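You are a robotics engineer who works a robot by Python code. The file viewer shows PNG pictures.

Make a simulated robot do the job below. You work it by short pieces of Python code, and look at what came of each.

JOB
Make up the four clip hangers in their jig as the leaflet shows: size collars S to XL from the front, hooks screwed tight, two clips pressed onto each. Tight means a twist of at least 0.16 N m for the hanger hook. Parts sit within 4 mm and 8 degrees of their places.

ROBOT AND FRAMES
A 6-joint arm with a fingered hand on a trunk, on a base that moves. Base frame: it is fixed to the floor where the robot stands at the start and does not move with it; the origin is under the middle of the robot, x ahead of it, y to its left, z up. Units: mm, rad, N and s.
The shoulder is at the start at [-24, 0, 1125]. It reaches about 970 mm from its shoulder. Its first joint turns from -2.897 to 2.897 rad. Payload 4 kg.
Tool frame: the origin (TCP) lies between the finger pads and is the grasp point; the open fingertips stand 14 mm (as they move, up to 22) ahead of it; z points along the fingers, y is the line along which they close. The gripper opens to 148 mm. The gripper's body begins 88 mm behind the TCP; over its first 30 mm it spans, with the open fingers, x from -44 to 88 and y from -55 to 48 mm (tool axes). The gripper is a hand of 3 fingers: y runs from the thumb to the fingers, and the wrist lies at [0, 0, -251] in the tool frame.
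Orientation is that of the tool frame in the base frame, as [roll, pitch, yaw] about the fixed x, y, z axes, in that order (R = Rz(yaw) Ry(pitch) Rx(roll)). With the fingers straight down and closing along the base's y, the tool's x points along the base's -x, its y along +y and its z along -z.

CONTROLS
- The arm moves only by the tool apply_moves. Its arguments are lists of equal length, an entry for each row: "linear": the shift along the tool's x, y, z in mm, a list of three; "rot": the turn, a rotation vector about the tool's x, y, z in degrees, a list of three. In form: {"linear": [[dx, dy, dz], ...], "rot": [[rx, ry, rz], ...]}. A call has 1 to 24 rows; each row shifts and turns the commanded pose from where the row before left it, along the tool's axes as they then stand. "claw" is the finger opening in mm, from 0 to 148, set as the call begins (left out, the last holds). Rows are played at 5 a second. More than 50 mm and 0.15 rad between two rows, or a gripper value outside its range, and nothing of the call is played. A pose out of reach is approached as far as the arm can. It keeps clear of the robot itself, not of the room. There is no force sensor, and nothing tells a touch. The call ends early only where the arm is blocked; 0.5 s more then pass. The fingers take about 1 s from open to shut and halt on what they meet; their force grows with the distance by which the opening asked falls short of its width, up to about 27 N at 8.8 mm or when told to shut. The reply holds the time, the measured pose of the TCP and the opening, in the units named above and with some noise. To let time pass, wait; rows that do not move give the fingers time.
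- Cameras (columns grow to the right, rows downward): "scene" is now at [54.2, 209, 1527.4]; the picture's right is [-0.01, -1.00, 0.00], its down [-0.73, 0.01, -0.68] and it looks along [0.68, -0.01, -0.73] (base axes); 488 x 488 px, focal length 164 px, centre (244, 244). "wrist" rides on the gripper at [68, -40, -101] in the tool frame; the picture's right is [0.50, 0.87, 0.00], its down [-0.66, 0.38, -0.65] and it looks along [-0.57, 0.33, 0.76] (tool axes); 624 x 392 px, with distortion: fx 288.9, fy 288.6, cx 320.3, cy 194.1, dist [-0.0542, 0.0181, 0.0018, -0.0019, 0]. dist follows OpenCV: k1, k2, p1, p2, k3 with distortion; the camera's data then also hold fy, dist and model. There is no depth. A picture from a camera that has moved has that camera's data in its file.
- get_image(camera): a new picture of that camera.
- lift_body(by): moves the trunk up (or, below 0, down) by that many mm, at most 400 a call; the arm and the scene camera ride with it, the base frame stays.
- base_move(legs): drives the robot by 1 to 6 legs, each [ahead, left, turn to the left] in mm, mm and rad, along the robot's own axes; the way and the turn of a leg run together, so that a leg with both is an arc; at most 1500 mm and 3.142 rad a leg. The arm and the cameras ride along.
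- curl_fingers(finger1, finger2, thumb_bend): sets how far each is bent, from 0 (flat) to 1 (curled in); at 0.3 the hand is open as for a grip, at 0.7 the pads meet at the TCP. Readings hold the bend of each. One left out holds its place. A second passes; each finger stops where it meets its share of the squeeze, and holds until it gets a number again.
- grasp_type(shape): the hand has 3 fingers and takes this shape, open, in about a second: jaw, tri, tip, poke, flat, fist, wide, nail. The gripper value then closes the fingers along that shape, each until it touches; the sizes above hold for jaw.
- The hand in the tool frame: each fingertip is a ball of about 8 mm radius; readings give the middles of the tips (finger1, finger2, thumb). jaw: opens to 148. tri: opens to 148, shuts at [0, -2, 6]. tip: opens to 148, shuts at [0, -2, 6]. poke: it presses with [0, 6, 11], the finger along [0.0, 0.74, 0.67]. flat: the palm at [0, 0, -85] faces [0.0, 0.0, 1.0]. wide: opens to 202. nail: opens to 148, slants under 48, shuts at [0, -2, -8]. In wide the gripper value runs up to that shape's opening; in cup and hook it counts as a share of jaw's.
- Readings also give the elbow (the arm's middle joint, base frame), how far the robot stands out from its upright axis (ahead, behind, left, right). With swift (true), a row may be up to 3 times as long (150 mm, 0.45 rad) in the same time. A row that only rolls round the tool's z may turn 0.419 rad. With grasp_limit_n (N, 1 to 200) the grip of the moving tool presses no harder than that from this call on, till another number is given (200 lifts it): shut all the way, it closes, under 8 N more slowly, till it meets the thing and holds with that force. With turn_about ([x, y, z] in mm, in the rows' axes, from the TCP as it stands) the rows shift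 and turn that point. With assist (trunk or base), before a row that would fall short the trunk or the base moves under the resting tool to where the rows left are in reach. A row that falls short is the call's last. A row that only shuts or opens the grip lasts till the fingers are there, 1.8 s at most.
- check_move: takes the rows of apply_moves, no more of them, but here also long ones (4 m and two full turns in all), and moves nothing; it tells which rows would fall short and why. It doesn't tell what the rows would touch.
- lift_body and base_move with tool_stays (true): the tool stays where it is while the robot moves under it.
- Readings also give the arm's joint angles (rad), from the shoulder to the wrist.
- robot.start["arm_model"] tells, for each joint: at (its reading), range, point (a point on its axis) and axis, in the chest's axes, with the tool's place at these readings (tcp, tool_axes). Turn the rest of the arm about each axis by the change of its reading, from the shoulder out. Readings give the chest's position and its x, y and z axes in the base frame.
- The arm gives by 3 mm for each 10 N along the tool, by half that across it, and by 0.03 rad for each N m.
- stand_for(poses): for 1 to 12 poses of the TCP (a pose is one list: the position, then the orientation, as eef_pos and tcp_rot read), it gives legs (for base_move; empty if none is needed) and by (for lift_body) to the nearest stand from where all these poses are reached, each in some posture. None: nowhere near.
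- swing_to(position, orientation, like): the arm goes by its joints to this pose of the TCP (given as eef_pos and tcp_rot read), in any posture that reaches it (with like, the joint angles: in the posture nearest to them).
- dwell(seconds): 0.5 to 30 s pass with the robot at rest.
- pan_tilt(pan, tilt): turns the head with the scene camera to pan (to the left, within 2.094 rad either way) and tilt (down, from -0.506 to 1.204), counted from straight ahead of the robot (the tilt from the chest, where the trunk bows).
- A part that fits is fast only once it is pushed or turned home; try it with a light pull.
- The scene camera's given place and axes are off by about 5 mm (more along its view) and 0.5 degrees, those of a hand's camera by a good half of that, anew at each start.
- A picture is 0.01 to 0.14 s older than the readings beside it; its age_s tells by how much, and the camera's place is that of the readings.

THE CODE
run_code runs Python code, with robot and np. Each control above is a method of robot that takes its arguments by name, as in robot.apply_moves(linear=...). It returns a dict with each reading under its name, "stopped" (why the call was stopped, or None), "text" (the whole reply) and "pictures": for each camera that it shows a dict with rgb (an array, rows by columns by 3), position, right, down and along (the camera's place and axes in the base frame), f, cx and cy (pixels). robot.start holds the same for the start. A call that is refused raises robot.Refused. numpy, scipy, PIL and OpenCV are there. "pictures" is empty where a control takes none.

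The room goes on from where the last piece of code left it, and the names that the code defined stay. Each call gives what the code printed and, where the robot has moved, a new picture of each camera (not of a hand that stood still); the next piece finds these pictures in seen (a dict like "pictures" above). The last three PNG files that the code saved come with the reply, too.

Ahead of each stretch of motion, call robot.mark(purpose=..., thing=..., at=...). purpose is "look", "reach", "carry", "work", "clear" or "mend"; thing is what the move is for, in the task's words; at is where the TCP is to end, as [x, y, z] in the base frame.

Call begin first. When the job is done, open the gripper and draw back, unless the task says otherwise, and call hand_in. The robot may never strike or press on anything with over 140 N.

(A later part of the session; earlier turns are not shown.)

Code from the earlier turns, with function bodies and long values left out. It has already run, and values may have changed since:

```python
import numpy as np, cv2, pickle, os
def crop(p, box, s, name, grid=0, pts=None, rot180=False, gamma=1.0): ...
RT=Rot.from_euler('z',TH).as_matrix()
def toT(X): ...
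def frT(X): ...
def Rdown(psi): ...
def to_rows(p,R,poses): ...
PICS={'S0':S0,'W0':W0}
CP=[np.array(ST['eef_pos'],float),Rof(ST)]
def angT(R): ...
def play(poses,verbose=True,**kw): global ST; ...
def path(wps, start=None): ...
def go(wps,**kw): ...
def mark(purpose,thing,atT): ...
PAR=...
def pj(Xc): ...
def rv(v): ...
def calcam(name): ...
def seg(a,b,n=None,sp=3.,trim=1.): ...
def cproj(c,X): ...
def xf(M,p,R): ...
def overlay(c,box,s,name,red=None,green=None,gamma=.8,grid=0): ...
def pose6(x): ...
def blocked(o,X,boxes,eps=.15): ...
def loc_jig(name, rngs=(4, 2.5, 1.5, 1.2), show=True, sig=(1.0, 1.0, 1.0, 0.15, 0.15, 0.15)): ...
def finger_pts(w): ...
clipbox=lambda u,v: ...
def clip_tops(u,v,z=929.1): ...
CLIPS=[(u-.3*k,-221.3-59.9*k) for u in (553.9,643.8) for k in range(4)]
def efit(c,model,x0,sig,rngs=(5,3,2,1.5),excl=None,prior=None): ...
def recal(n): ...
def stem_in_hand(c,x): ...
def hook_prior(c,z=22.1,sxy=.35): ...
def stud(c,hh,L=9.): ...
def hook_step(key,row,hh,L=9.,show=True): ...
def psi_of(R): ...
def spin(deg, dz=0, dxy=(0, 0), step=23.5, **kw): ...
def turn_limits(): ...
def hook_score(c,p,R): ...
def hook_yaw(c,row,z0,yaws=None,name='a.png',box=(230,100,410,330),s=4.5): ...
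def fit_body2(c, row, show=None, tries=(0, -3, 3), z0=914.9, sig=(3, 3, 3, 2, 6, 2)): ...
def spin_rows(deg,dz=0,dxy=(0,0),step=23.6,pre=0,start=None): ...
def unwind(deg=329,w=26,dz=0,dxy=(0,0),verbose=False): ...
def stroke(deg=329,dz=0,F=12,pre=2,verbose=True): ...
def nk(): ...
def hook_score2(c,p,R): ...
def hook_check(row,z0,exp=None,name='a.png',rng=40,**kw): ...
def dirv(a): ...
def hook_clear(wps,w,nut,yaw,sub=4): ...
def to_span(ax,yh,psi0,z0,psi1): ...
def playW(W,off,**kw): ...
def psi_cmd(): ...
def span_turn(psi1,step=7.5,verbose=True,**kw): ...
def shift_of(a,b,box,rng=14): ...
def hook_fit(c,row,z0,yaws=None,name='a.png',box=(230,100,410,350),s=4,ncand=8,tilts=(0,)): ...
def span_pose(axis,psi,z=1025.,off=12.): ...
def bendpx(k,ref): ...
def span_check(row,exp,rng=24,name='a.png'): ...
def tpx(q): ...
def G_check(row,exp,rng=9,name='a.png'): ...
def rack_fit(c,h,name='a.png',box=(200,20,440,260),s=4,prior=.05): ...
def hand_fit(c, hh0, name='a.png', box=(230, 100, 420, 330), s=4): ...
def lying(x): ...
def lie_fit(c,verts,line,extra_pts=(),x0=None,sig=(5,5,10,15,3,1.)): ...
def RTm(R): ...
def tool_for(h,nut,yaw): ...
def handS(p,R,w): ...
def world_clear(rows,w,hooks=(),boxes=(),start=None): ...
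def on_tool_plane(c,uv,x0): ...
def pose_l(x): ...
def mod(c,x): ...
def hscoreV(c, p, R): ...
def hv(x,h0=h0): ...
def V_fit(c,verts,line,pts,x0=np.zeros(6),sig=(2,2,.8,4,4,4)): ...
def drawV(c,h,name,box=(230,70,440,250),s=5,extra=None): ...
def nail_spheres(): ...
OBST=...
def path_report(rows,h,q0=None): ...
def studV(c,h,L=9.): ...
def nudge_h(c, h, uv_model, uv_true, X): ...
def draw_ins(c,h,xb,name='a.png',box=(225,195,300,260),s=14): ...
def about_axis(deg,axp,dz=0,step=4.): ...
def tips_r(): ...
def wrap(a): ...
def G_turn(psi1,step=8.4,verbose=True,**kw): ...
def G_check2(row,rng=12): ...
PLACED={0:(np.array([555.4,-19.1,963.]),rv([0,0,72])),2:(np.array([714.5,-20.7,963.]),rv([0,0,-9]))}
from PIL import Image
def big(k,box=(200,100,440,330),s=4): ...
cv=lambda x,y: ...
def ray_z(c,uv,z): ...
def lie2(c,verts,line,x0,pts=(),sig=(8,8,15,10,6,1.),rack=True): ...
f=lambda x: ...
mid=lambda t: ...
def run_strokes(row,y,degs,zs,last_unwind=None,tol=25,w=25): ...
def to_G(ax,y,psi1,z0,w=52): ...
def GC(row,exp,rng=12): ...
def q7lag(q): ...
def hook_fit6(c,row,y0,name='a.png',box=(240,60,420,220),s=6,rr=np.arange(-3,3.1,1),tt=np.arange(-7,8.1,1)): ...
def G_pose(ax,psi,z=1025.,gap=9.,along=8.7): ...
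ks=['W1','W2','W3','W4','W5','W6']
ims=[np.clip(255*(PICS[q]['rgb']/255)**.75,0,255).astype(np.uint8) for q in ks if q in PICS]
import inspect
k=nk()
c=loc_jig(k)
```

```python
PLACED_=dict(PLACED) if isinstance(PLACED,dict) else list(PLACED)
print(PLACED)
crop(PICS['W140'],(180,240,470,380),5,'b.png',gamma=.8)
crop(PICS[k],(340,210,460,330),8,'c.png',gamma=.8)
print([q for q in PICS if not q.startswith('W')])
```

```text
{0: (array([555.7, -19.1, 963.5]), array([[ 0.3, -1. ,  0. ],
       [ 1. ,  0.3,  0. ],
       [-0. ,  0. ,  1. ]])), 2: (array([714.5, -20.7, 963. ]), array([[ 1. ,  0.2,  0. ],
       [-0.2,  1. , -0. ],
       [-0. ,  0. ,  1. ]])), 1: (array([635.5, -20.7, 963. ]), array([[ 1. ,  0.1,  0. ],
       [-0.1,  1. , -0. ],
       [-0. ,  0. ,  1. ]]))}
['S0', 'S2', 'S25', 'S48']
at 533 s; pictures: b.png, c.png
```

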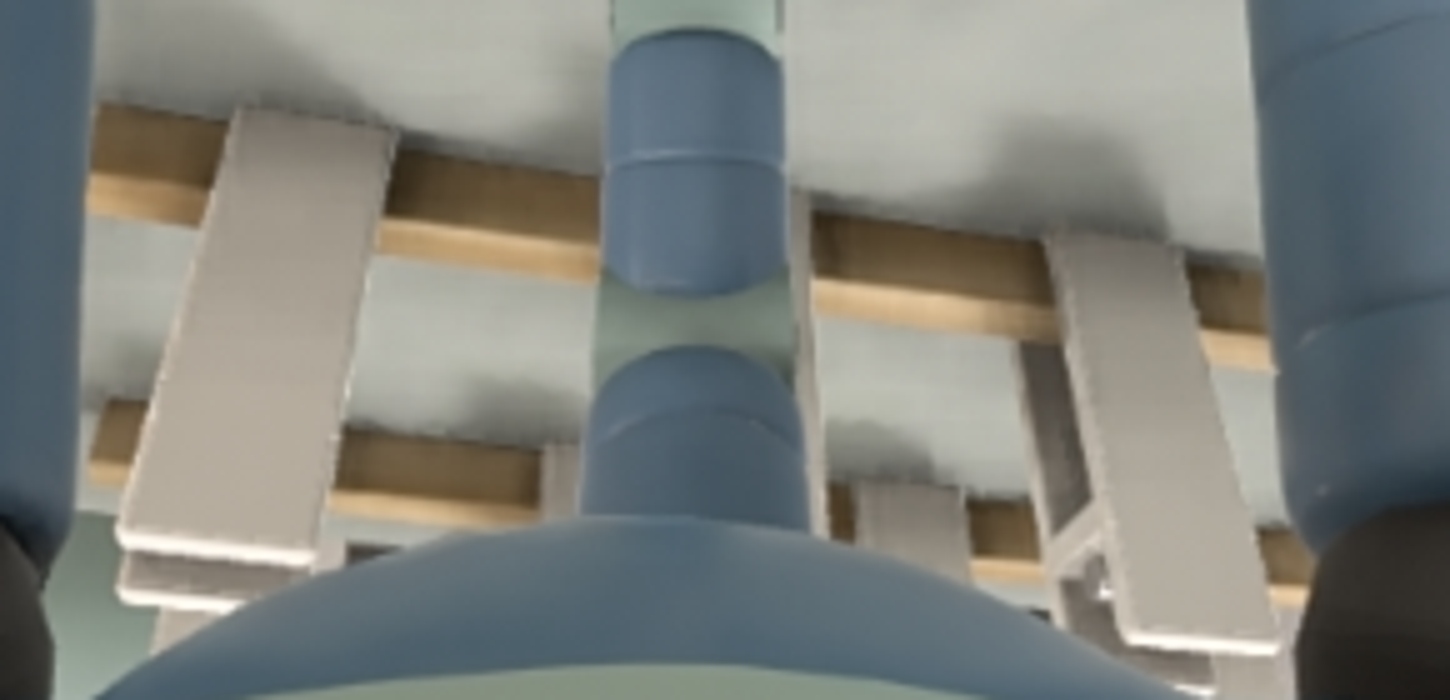

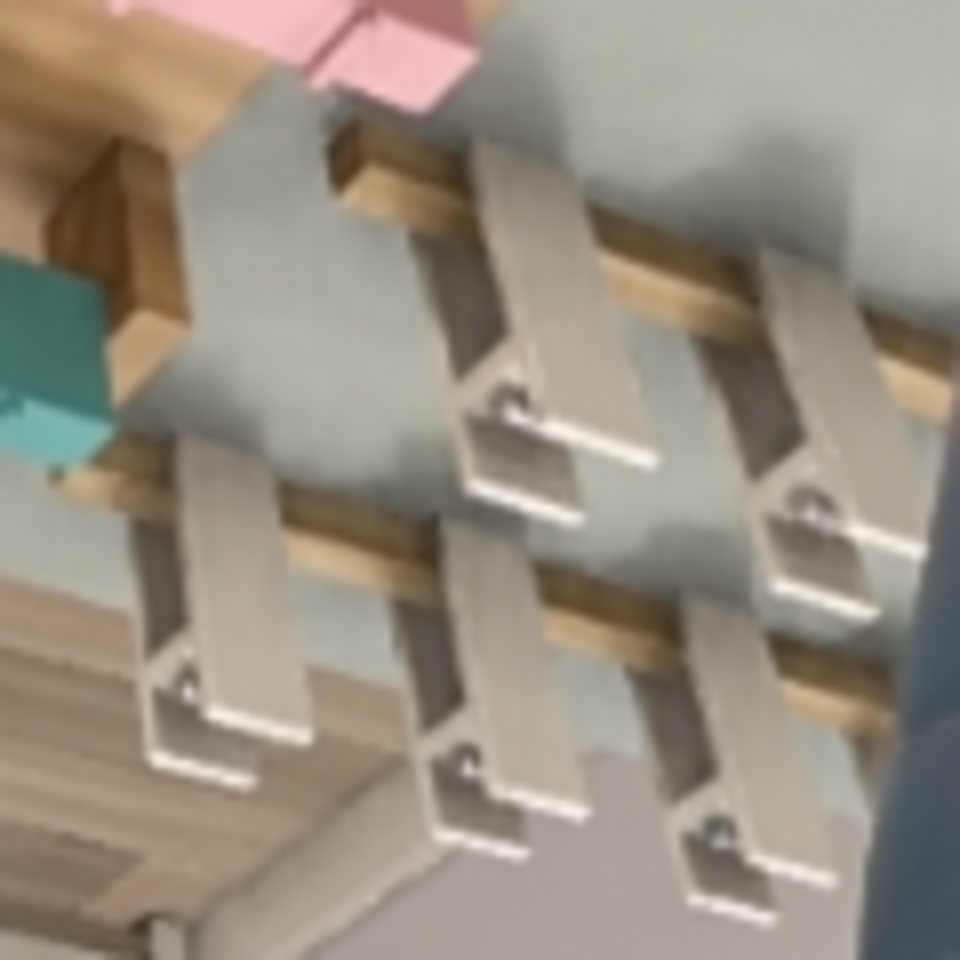

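```python
PLACED[3]=(np.array([794.6,-21.6,963.]),rv([0,0,6.2]))
print(OBST)
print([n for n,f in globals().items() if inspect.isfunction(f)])
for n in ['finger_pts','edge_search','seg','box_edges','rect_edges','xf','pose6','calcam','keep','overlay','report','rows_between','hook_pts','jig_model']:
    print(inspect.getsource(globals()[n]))
print(CLIPS)
```

```text
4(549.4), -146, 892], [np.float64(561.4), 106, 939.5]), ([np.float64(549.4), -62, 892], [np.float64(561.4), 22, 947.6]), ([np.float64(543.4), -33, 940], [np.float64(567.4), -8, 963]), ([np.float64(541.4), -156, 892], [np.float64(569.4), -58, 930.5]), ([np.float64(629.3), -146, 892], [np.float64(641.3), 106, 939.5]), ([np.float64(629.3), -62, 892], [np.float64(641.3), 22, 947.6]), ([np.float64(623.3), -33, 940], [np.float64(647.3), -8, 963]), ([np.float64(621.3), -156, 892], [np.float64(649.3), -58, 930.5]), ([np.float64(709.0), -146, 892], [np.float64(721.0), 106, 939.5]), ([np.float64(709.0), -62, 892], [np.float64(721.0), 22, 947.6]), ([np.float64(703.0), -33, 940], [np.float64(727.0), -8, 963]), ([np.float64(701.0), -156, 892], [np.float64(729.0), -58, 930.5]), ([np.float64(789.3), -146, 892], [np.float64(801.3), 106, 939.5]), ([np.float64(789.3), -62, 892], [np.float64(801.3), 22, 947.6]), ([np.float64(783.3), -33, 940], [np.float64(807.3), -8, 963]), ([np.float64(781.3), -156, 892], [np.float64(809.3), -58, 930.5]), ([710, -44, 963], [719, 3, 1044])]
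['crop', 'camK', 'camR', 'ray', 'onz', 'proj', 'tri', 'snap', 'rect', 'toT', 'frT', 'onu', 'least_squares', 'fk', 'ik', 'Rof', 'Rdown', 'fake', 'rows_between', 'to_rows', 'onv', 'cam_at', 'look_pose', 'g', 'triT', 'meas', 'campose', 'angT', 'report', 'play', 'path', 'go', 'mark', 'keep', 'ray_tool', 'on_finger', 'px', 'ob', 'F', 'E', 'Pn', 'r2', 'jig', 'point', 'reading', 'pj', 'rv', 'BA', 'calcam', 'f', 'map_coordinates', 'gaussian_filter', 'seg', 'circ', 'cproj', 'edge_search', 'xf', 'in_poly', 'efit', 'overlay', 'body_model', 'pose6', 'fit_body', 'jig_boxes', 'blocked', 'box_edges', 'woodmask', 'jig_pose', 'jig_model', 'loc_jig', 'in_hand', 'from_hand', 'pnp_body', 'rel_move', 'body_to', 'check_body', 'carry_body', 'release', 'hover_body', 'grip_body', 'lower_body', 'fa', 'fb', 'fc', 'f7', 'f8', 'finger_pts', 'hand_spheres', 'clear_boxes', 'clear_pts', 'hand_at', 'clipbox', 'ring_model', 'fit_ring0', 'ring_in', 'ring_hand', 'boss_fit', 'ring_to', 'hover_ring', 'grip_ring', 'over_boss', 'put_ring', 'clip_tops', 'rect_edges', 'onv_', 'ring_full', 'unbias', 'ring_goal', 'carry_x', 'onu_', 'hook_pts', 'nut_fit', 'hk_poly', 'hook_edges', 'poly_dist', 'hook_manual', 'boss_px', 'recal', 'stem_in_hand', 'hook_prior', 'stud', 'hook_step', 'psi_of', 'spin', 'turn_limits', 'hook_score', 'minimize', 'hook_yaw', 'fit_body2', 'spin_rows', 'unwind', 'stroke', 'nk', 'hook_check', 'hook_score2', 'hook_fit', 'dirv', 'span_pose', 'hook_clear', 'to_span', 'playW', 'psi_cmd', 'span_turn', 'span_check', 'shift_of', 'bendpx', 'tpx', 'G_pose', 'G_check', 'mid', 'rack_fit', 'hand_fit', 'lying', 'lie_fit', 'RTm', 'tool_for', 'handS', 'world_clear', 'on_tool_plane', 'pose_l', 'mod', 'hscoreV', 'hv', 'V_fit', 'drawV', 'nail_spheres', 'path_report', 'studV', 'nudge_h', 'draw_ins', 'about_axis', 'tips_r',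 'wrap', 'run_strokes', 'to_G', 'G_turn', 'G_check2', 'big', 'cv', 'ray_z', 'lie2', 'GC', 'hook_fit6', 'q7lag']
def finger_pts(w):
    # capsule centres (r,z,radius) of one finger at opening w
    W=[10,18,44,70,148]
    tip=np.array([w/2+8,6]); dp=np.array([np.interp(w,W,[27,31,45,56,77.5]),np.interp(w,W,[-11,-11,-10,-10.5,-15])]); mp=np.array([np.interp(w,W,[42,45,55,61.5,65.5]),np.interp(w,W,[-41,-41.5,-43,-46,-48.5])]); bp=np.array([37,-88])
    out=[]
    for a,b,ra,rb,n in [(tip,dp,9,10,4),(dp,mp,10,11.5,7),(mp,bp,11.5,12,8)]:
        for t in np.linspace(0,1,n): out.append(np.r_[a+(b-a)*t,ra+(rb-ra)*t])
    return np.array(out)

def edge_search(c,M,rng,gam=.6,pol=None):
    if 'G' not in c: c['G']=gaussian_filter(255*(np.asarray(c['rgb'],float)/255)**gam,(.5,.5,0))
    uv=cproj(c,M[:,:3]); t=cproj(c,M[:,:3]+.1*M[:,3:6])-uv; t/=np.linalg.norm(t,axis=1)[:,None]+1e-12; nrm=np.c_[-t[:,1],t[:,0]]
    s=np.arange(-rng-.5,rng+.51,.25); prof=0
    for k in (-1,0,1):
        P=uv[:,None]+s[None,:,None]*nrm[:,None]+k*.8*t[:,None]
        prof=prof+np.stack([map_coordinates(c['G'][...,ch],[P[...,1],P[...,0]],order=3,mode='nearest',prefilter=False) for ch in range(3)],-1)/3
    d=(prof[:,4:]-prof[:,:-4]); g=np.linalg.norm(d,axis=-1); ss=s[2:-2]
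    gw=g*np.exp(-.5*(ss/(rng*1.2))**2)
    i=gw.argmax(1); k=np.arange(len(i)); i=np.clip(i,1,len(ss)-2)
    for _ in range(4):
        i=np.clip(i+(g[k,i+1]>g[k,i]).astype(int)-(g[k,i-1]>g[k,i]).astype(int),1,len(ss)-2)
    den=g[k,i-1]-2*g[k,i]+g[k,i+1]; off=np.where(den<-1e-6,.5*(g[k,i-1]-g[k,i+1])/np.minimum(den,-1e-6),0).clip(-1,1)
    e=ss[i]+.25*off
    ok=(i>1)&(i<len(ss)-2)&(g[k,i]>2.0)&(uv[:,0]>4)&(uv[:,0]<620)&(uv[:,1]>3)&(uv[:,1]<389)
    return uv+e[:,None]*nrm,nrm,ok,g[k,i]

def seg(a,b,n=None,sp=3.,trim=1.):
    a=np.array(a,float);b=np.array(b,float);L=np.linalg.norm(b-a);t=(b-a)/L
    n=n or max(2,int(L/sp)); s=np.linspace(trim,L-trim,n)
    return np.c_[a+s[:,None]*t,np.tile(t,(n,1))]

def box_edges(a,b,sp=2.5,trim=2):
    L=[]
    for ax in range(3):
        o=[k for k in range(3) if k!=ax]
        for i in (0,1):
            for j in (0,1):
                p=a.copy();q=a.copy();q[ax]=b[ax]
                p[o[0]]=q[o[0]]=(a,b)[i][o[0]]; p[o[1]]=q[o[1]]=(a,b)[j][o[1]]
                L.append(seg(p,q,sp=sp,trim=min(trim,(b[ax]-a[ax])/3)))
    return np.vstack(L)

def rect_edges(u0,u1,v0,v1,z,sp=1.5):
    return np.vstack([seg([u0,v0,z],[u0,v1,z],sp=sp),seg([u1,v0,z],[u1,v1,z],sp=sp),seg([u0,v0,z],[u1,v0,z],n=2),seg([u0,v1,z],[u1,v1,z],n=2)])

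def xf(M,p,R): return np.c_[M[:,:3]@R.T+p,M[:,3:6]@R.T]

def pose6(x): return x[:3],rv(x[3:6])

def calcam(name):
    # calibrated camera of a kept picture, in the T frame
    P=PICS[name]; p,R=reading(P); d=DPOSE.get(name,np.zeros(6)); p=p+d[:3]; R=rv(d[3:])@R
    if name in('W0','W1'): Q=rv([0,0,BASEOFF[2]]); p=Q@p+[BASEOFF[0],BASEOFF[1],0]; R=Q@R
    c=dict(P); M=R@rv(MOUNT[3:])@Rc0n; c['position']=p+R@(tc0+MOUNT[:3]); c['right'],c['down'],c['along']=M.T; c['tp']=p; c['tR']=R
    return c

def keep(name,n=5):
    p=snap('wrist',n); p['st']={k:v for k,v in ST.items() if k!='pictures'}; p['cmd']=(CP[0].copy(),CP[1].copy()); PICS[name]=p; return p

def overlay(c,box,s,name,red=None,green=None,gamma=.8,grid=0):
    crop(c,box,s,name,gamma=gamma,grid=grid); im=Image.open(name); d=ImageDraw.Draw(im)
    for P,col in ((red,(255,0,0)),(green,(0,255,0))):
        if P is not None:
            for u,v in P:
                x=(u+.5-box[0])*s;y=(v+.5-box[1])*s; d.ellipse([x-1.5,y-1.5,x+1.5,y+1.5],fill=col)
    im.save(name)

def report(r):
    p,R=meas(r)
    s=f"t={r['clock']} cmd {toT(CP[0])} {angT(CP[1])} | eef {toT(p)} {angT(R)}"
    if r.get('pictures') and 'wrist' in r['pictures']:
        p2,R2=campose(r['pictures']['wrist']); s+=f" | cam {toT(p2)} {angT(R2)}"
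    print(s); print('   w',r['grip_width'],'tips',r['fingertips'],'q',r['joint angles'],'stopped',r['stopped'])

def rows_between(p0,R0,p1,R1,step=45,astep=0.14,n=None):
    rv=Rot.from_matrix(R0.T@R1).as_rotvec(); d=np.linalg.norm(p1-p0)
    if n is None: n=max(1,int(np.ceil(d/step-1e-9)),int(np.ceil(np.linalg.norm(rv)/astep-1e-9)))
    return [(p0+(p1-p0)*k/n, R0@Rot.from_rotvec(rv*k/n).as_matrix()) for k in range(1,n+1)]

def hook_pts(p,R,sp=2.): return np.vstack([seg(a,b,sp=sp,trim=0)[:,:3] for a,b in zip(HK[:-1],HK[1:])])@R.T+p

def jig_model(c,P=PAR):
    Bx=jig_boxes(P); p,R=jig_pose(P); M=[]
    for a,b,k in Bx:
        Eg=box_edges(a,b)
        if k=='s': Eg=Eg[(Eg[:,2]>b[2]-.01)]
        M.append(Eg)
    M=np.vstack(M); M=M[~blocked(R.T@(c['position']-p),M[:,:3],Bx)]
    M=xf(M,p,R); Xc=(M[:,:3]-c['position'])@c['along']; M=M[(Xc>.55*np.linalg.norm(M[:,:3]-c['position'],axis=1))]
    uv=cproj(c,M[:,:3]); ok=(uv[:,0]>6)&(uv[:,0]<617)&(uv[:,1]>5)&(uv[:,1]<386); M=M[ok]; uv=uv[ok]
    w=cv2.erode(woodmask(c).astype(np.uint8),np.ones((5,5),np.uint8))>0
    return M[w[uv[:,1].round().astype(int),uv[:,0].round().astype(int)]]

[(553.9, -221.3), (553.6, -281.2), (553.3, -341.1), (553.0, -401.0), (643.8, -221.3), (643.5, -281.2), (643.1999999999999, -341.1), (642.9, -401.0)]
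at 533 s; pictures: none, as the robot has not moved
```

```python
HOOKS=[PLACED[i] for i in range(4)]
def smooth(wps,step=40,astep=8.0,start=None):
    # wps: list of (Tpos,psi); corner-rounded path, returns rows
    from scipy.interpolate import PchipInterpolator
    p0,R0=start or CP
    P=np.array([np.r_[toT(p0),psi_of(R0)]]+[np.r_[w[0],w[1]] for w in wps],float)
    d=np.maximum(np.linalg.norm(np.diff(P[:,:3],axis=0),axis=1)/step,np.abs(np.diff(P[:,3]))/astep); s=np.r_[0,np.cumsum(d)]
    f=PchipInterpolator(s,P); ss=np.linspace(0,s[-1],2000); Q=f(ss)
    dd=np.maximum(np.linalg.norm(np.diff(Q[:,:3],axis=0),axis=1)/step,np.abs(np.diff(Q[:,3]))/astep); S=np.r_[0,np.cumsum(dd)]
    n=int(np.ceil(S[-1])); t=np.interp(np.linspace(0,S[-1],n+1)[1:],S,ss)
    return [(frT(q[:3]),Rdown(q[3])) for q in f(t)]
p0=toT(CP[0])
rows=path([(p0+[0,0,20],-88,20),(p0+[0,0,41],-84,21)])
rows+=smooth([(np.array([750,-80,1066.]),-70),(np.array([650,-180,1030.]),-35),(np.array([570,-219,985.]),-5),(np.array([559.5,-221.3,962.]),0)],start=rows[-1])
for p,R in rows:
    q=(p-frT([3,0,-1.2]),R); print(np.round(toT(p),0),round(psi_of(R)),world_clear([q],66,HOOKS,[clipbox(*x) for x in CLIPS]))
L,A=to_rows(CP[0],CP[1],rows); print(robot.check_move(linear=L,rot=A)['text'])
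```

```text
[ 789.  -29. 1044.] -88 [ 8.9 99. ]
[ 789.  -29. 1065.] -84 [23.3 99. ]
[ 768.  -58. 1066.] -76 [32.8 99. ]
[ 746.  -84. 1066.] -69 [21.6 99. ]
[ 724. -110. 1062.] -61 [35.3 99. ]
[ 702. -134. 1054.] -53 [59.5 99. ]
[ 680. -156. 1044.] -46 [70.7 99. ]
[ 658. -174. 1034.] -38 [92.7 90.5]
[ 637. -188. 1025.] -30 [96.3 81.3]
[ 616. -200. 1016.] -23 [99.  74.5]
[ 595. -210. 1005.] -15 [99.  62.9]
[ 575. -217.  991.] -7 [99.  48.6]
[ 560. -221.  962.] 0 [99.  24.4]
every row is in reach
fingertips at the last pose, as now bent (base frame): [[605.0, -9.0, 957.0], [626.0, -78.0, 957.0], [556.0, -61.0, 957.0]]
at 533 s; pictures: scene, wrist
```

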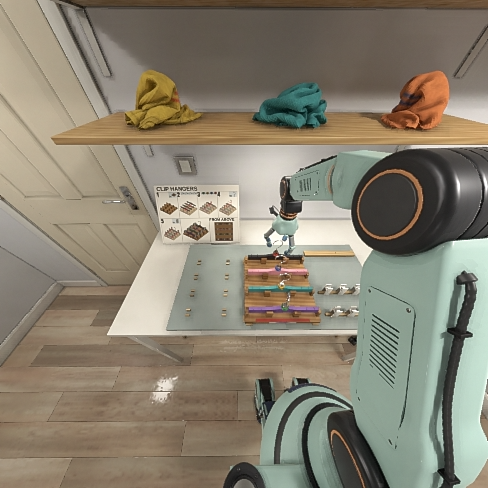

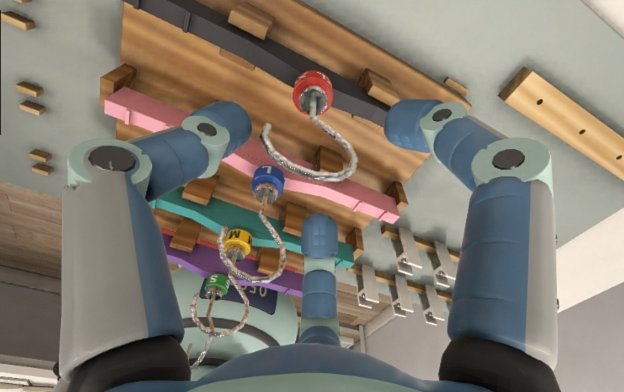

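```python
mark('clear','XL hanger hook',toT(rows[1][0]))
play(rows[:2],verbose=False)
mark('reach','first clip for the S hanger',[556.8,-221.3,927.5])
rows2=rows[2:-1]+[(frT([559.5,-221.3,972.]),Rdown(0)),(frT([559.5,-221.3,952.]),Rdown(0))]
play(rows2,claw=46,grasp_limit_n=12)
k=nk(); c=calcam(k)
overlay(c,(200,40,460,260),5,'a.png',cproj(c,np.vstack([clip_tops(*x) for x in CLIPS])))
crop(c,(250,80,400,230),8,'b.png',gamma=.9)
```

```text
t=536.3 cmd [ 559.5 -221.3  952. ] [0.0, 0.0, 0.0] | eef [ 554.  -223.3  954.3] [-0.26, -0.09, 0.23]
   w 45.0 tips [[27.6, 14.8, 5.8], [-25.4, 14.8, 5.8], [0.1, -31.0, 6.1]] q [0.452, 0.11, 0.0, 2.372, 0.119, 0.545, -0.546] stopped None
at 536 s; pictures: scene, wrist, a.png, b.png
```

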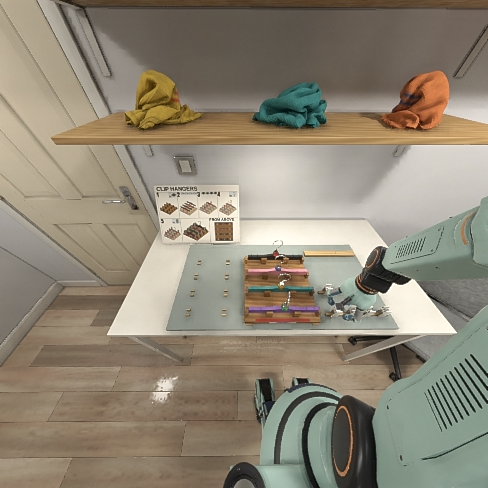

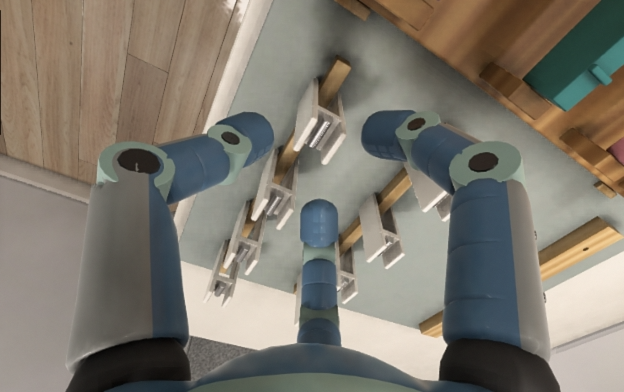

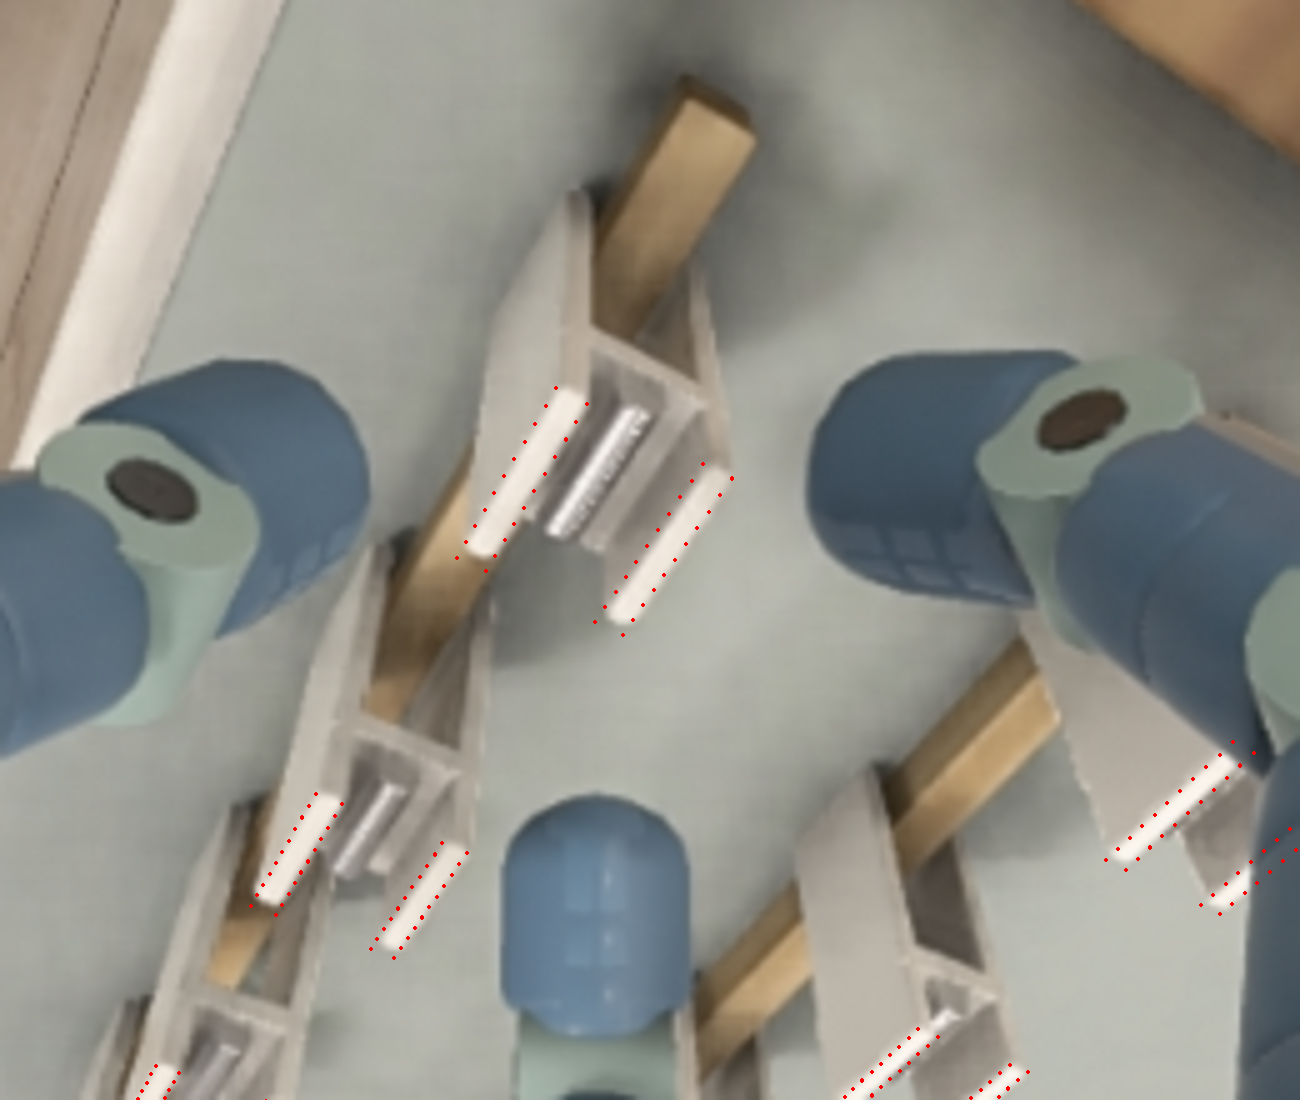

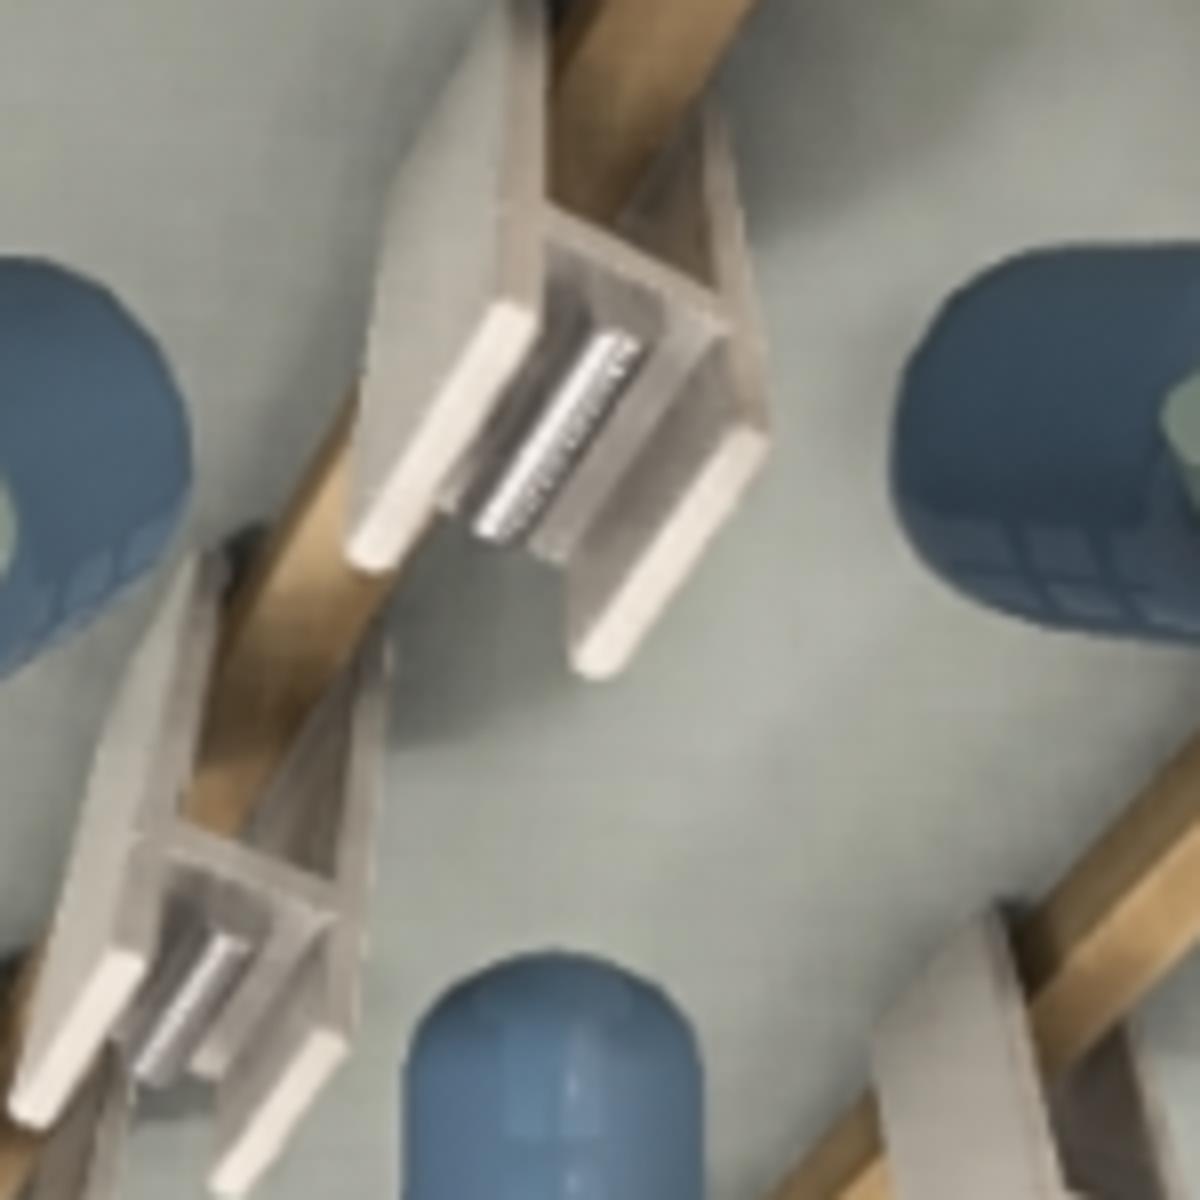

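```python
CD=np.array([10.2,3.5,11.,56.5,12.,16.])  # half thickness, plate, half width, height, bridge top, bridge underside
def clip_boxes(D=None):
    a,t,b,H,z0,z1=CD if D is None else D
    return [(np.array([-a,-b,-H]),np.array([-a+t,b,0]),'p'),(np.array([a-t,-b,-H]),np.array([a,b,0]),'p'),(np.array([-a+t,-b,-z1]),np.array([a-t,b,-z0]),'b')]
def clip_edges(D=None):
    a,t,b,H,z0,z1=CD if D is None else D; E=[]; lab=[]
    def add(p,q,n,l): E.append(seg(p,q,n=n,trim=min(1.5,np.linalg.norm(np.array(p)-q)/2.2))); lab.extend([l]*n)
    for s in (-1,1):
        for x,nm in ((s*a,'o'),(s*(a-t),'i')):
            add([x,-b,0],[x,b,0],10,'top%s%d'%(nm,s)); add([x,-b,-H],[x,b,-H],8,'bot%s%d'%(nm,s))
            for sy in (-1,1):
                if nm=='o': add([x,sy*b,0],[x,sy*b,-H],22,'vo%d%d'%(s,sy))
                else: add([x,sy*b,0],[x,sy*b,-z0],4,'viu%d%d'%(s,sy)); add([x,sy*b,-z1],[x,sy*b,-H],16,'vil%d%d'%(s,sy))
        for sy in (-1,1):
            add([s*a,sy*b,0],[s*(a-t),sy*b,0],2,'tope%d%d'%(s,sy)); add([s*a,sy*b,-H],[s*(a-t),sy*b,-H],2,'bote%d%d'%(s,sy))
        add([-a+t,s*b,-z0],[a-t,s*b,-z0],6,'brt%d'%s); add([-a+t,s*b,-z1],[a-t,s*b,-z1],6,'bru%d'%s)
    return np.vstack(E),np.array(lab)
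E0,LAB=clip_edges()
def clip_vis(c,p,R): return ~blocked(R.T@(c['position']-p),E0[:,:3],clip_boxes())
def rail_box(u): return [(np.array([u-6,-440,860]),np.array([u+6,-190,882.6]),'r')]
mods=[]
for i in (0,1,5):
    p=np.r_[CLIPS[i],929.1]; R=rv([0,0,-.3]); m=clip_vis(c,p,R)&~blocked(c['position'],E0[:,:3]+p,rail_box(p[0])); mods.append((p,m))
def model(x):
    E,_=clip_edges(x[:6]); return np.vstack([xf(E[m],p+np.r_[x[7+2*j:9+2*j],x[6]],rv([0,0,-.3])) for j,(p,m) in enumerate(mods)])
x,i=efit(c,model,np.r_[CD,0,np.zeros(6)],[1,1,1,2,2,2,1]+[2]*6,rngs=(2,1.5,1.2)); print(np.round(x,2).tolist(),i['sd'],i['n'],i['med'])
overlay(c,(270,65,360,175),11,'a.png',i['uv'],i['q'],gamma=.9)
print(np.round(c['tp'],2))
```

```text
[10.13, 3.25, 10.58, 55.71, 12.16, 17.38, -0.33, 0.31, 0.7, 0.22, 0.74, 0.17, 0.24] [0.06, 0.04, 0.07, 0.4, 0.16, 0.18, 0.73, 0.21, 0.38, 0.21, 0.71, 0.71, 0.71] 465 0.18
[ 555.  -223.   953.8]
at 536 s; pictures: a.png
```

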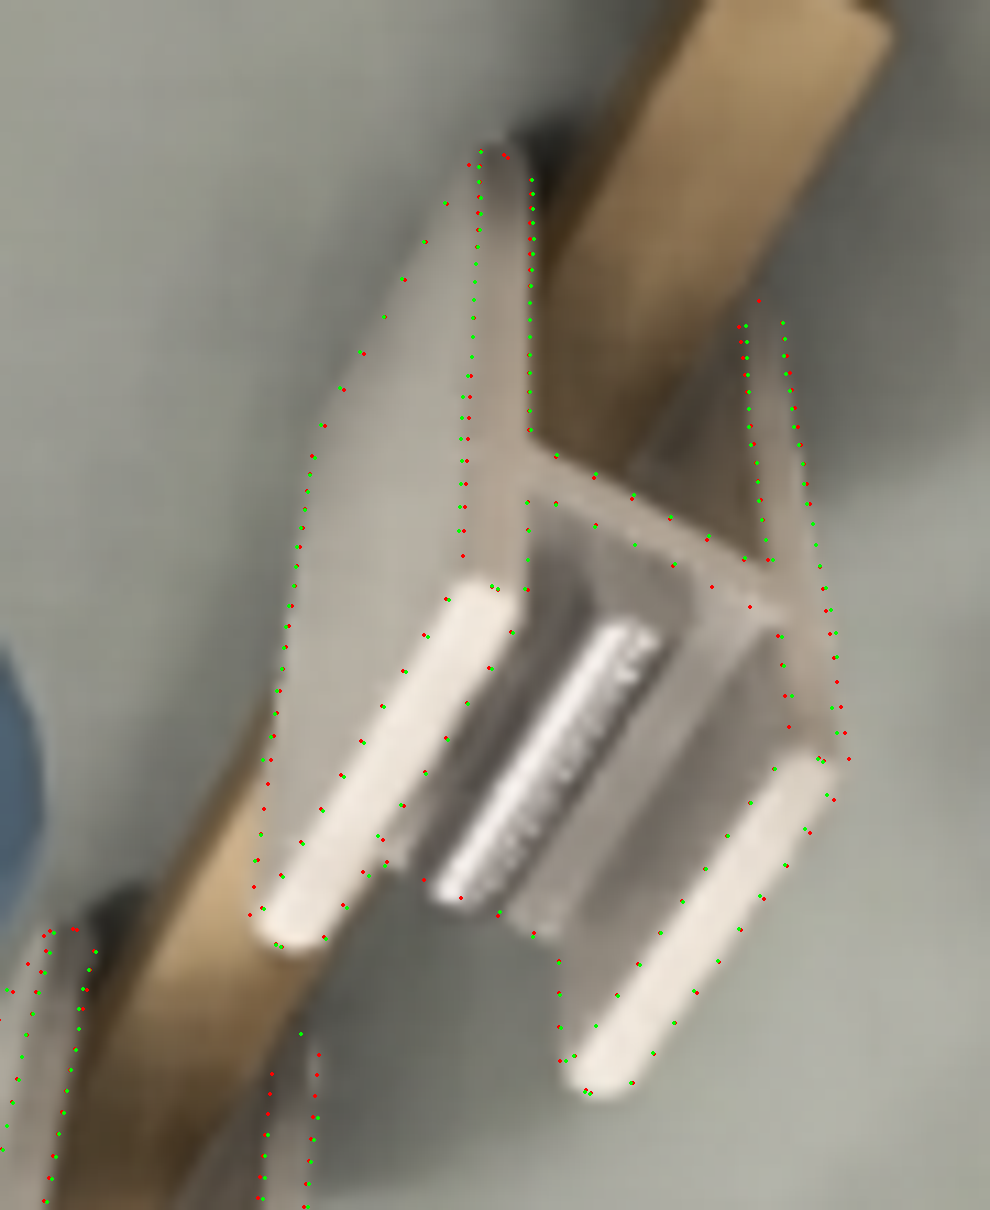

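```python
CD=np.array([10.15,3.3,10.7,56.,12.1,17.2]); E0,LAB=clip_edges()
def fingers_block(c,X,st=None):
    # points hidden by the fingers (spheres), using the fingertip readings
    st=st or c['st']; m=np.zeros(len(X),bool); o=c['position']; d=X-o; L=np.linalg.norm(d,axis=1); d=d/L[:,None]
    for t,ang in zip(st['fingertips'],(30,150,270)):
        w=2*(np.hypot(t[0],t[1])-8); Fp=finger_pts(w); a=np.radians(ang); S=np.c_[Fp[:,0]*np.cos(a),Fp[:,0]*np.sin(a),Fp[:,1]]@c['tR'].T+c['tp']
        for s,r in zip(S,Fp[:,2]):
            al=d@(s-o); dist=np.linalg.norm((s-o)-al[:,None]*d,axis=1); m|=(dist<r+.7)&(al<L+2)
    return m
def fit_clip(c,x0,sig=(2,2,.7,1.5,1.5,1.5),boxes=(),name=None,rngs=(3,2,1.5,1.2),box=(270,80,370,230),s=8,use=None):
    x=np.array(x0,float)
    for it in range(2):
        p,R=pose6(x); X=xf(E0,p,R)[:,:3]; m=clip_vis(c,p,R)&~fingers_block(c,X)
        if len(boxes): m&=~blocked(c['position'],X,boxes)
        if use is not None: m&=use
        x,i=efit(c,lambda x:xf(E0[m],*pose6(x)),x,sig,rngs=rngs if it==0 else rngs[-2:],prior=x0)
    if name: overlay(c,box,s,name,i['uv'],i['q'],gamma=.9)
    return x,i
go([(np.array([562.0,-218.7,926.]),0,13)],verbose=False)
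k=nk(); c=calcam(k)
x,i=fit_clip(c,[554.2,-220.6,928.8,0,0,-.3],sig=(2,2,1,.3,.3,.5),boxes=rail_box(554.),name='a.png'); print(np.round(x,2),i['sd'],i['n'],i['med'],'tcp',np.round(c['tp'],2),'rel',np.round(x[:3]-c['tp'],2),angT(RT@c['tR']))
```

```text
[ 554.5 -221.1  927.9    0.1    0.2   -0.6] [0.08, 0.14, 0.22, 0.15, 0.08, 0.14] 154 0.17 tcp [ 558.2 -219.4  925.9] rel [-3.7 -1.7  2. ] [-0.36, -0.07, 0.19]
at 537 s; pictures: scene, wrist, a.png
```

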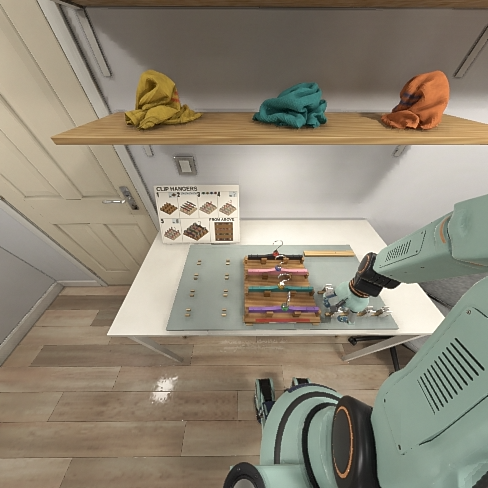

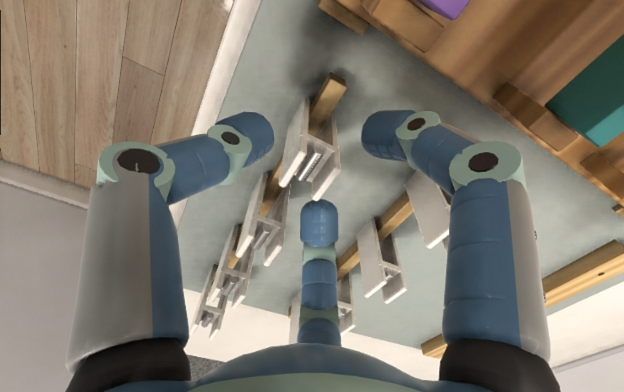

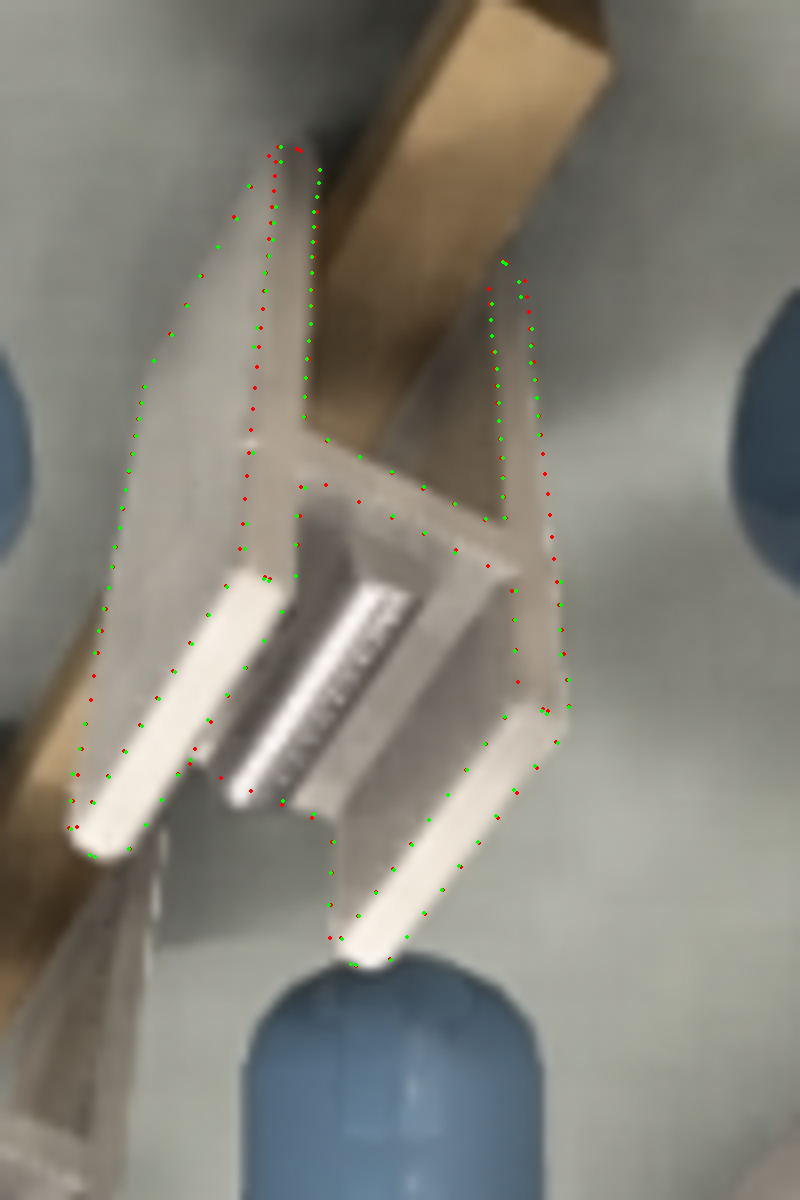

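```python
go([(toT(CP[0])+[-1.0,-1.9,0.3],0,13)],claw=36,verbose=False)
go([(toT(CP[0]),None,10,1)],claw=12,grasp_limit_n=15)
k=nk(); c=calcam(k)
x,i=fit_clip(c,np.r_[c['tp']+[-2.8,0,2],0,0,-.3],sig=(2,2,1,1.5,1.5,3),boxes=rail_box(554.),name='a.png'); print(np.round(x,2),i['sd'],i['n'],i['med'],'tcp',np.round(c['tp'],2),'rel',np.round(x[:3]-c['tp'],2),angT(RT@c['tR']))
```

```text
t=539.0 cmd [ 561.  -220.6  926.3] [0.0, 0.0, 0.0] | eef [ 557.1 -220.6  928.2] [-0.37, 0.04, 0.23]
   w 24.8 tips [[17.1, 7.6, 4.5], [-14.9, 7.2, 5.8], [-0.1, -17.3, 4.3]] q [0.44, 0.18, 0.0, 2.386, 0.133, 0.461, -0.55] stopped None
[ 556.8 -219.9  930.8    0.1    3.     0.7] [0.09, 0.16, 0.25, 0.16, 0.09, 0.16] 128 0.15 tcp [ 557.7 -220.4  928.4] rel [-0.9  0.5  2.4] [-0.33, 0.03, 0.17]
at 539 s; pictures: scene, wrist, a.png
```

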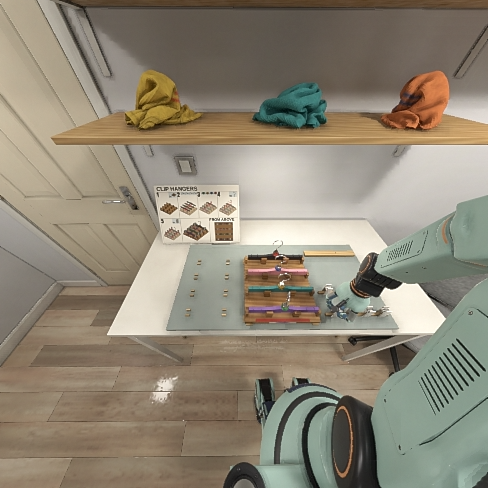

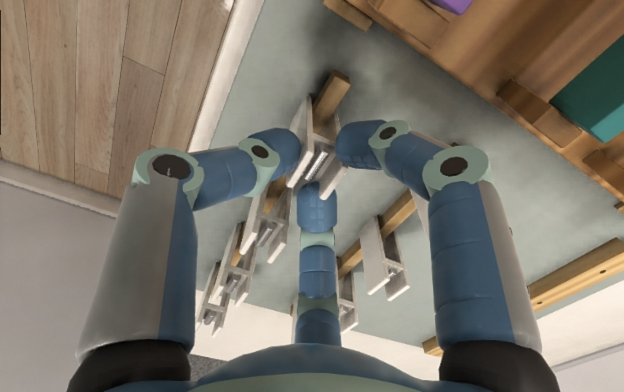

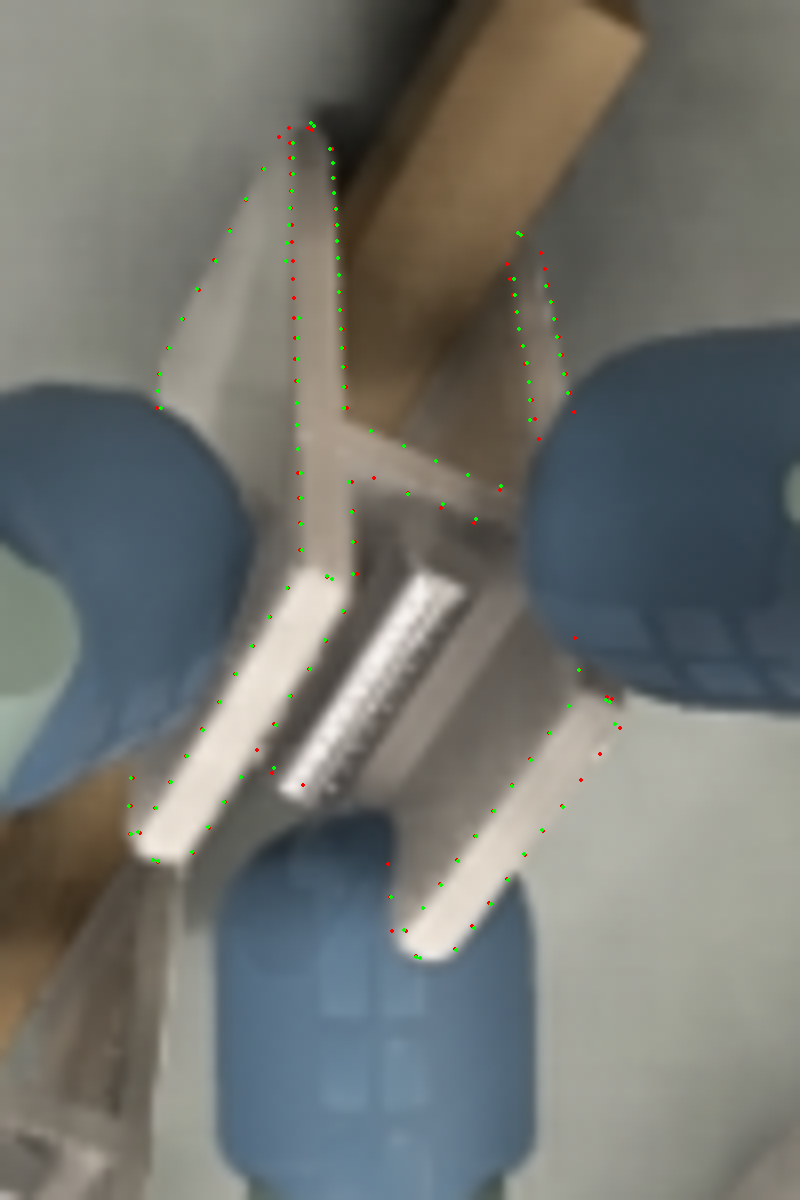

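```python
def Rtool(psi=0,tu=0,tv=0): return RT@rv([tu,tv,0])@RT.T@Rdown(psi)   # tilt about the bench's u and v axes
p0=toT(CP[0]); seat0=np.array([555.1,-19.1-95.3,956.4])
mark('carry','clip to the right seat of the S hanger',seat0+[1,0,-2.4])
Rt=Rtool(0,0,-2.)
rows=path([(p0+[0,0,14],None,14),(p0+[0,6,45],None,35),(np.array([560,-190,997.]),Rtool(0,0,-1),45),(np.array([559.5,-150,1000.]),Rt,45),(np.array([559.5,-124,999.]),Rt,45),(np.array([559.5,-114.9,997.5]),Rt,45)])
play(rows)
k=nk(); c=loc_jig(k)
x,i=fit_clip(c,np.r_[c['tp']+[-.9,.5,2.4],0,1,.7],sig=(2,2,1,1.5,2,3),name='a.png',box=(240,40,400,230),s=6); print(np.round(x,2),i['sd'],i['n'],i['med'],'tcp',np.round(c['tp'],2),'rel',np.round(x[:3]-c['tp'],2),angT(RT@c['tR']))
fit_body2(c,0,'b.png')
```

```text
t=540.6 cmd [ 559.5 -114.9  997.5] [0.0, 2.0, -0.0] | eef [ 555.6 -115.9  998.4] [-0.37, 2.1, -0.13]
   w 24.7 tips [[17.3, 9.2, 5.0], [-15.7, 7.8, 5.3], [-0.1, -17.3, 4.3]] q [0.119, -0.093, 0.0, 2.442, 0.033, 0.628, -0.138] stopped None
W207 dpose [-0.11, -0.17, -0.87, -0.02, 0.0, 0.03] [0.09, 0.15, 0.19, 0.08, 0.06, 0.02] 200 0.2
[ 555.  -115.4 1000.1    0.1    1.4    0.2] [0.1, 0.16, 0.24, 0.16, 0.09, 0.17] 128 0.1 tcp [ 555.5 -115.9  997.6] rel [-0.6  0.5  2.5] [-0.29, 2.02, -0.04]
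body [556.12, -19.32, 914.75, 0.13, 0.59, -0.61] [0.43, 0.71, 1.56, 0.95, 0.32, 0.3] score 48 boss top [556.6 -19.4 962.8]
at 541 s; pictures: scene, wrist, a.png, b.png
```

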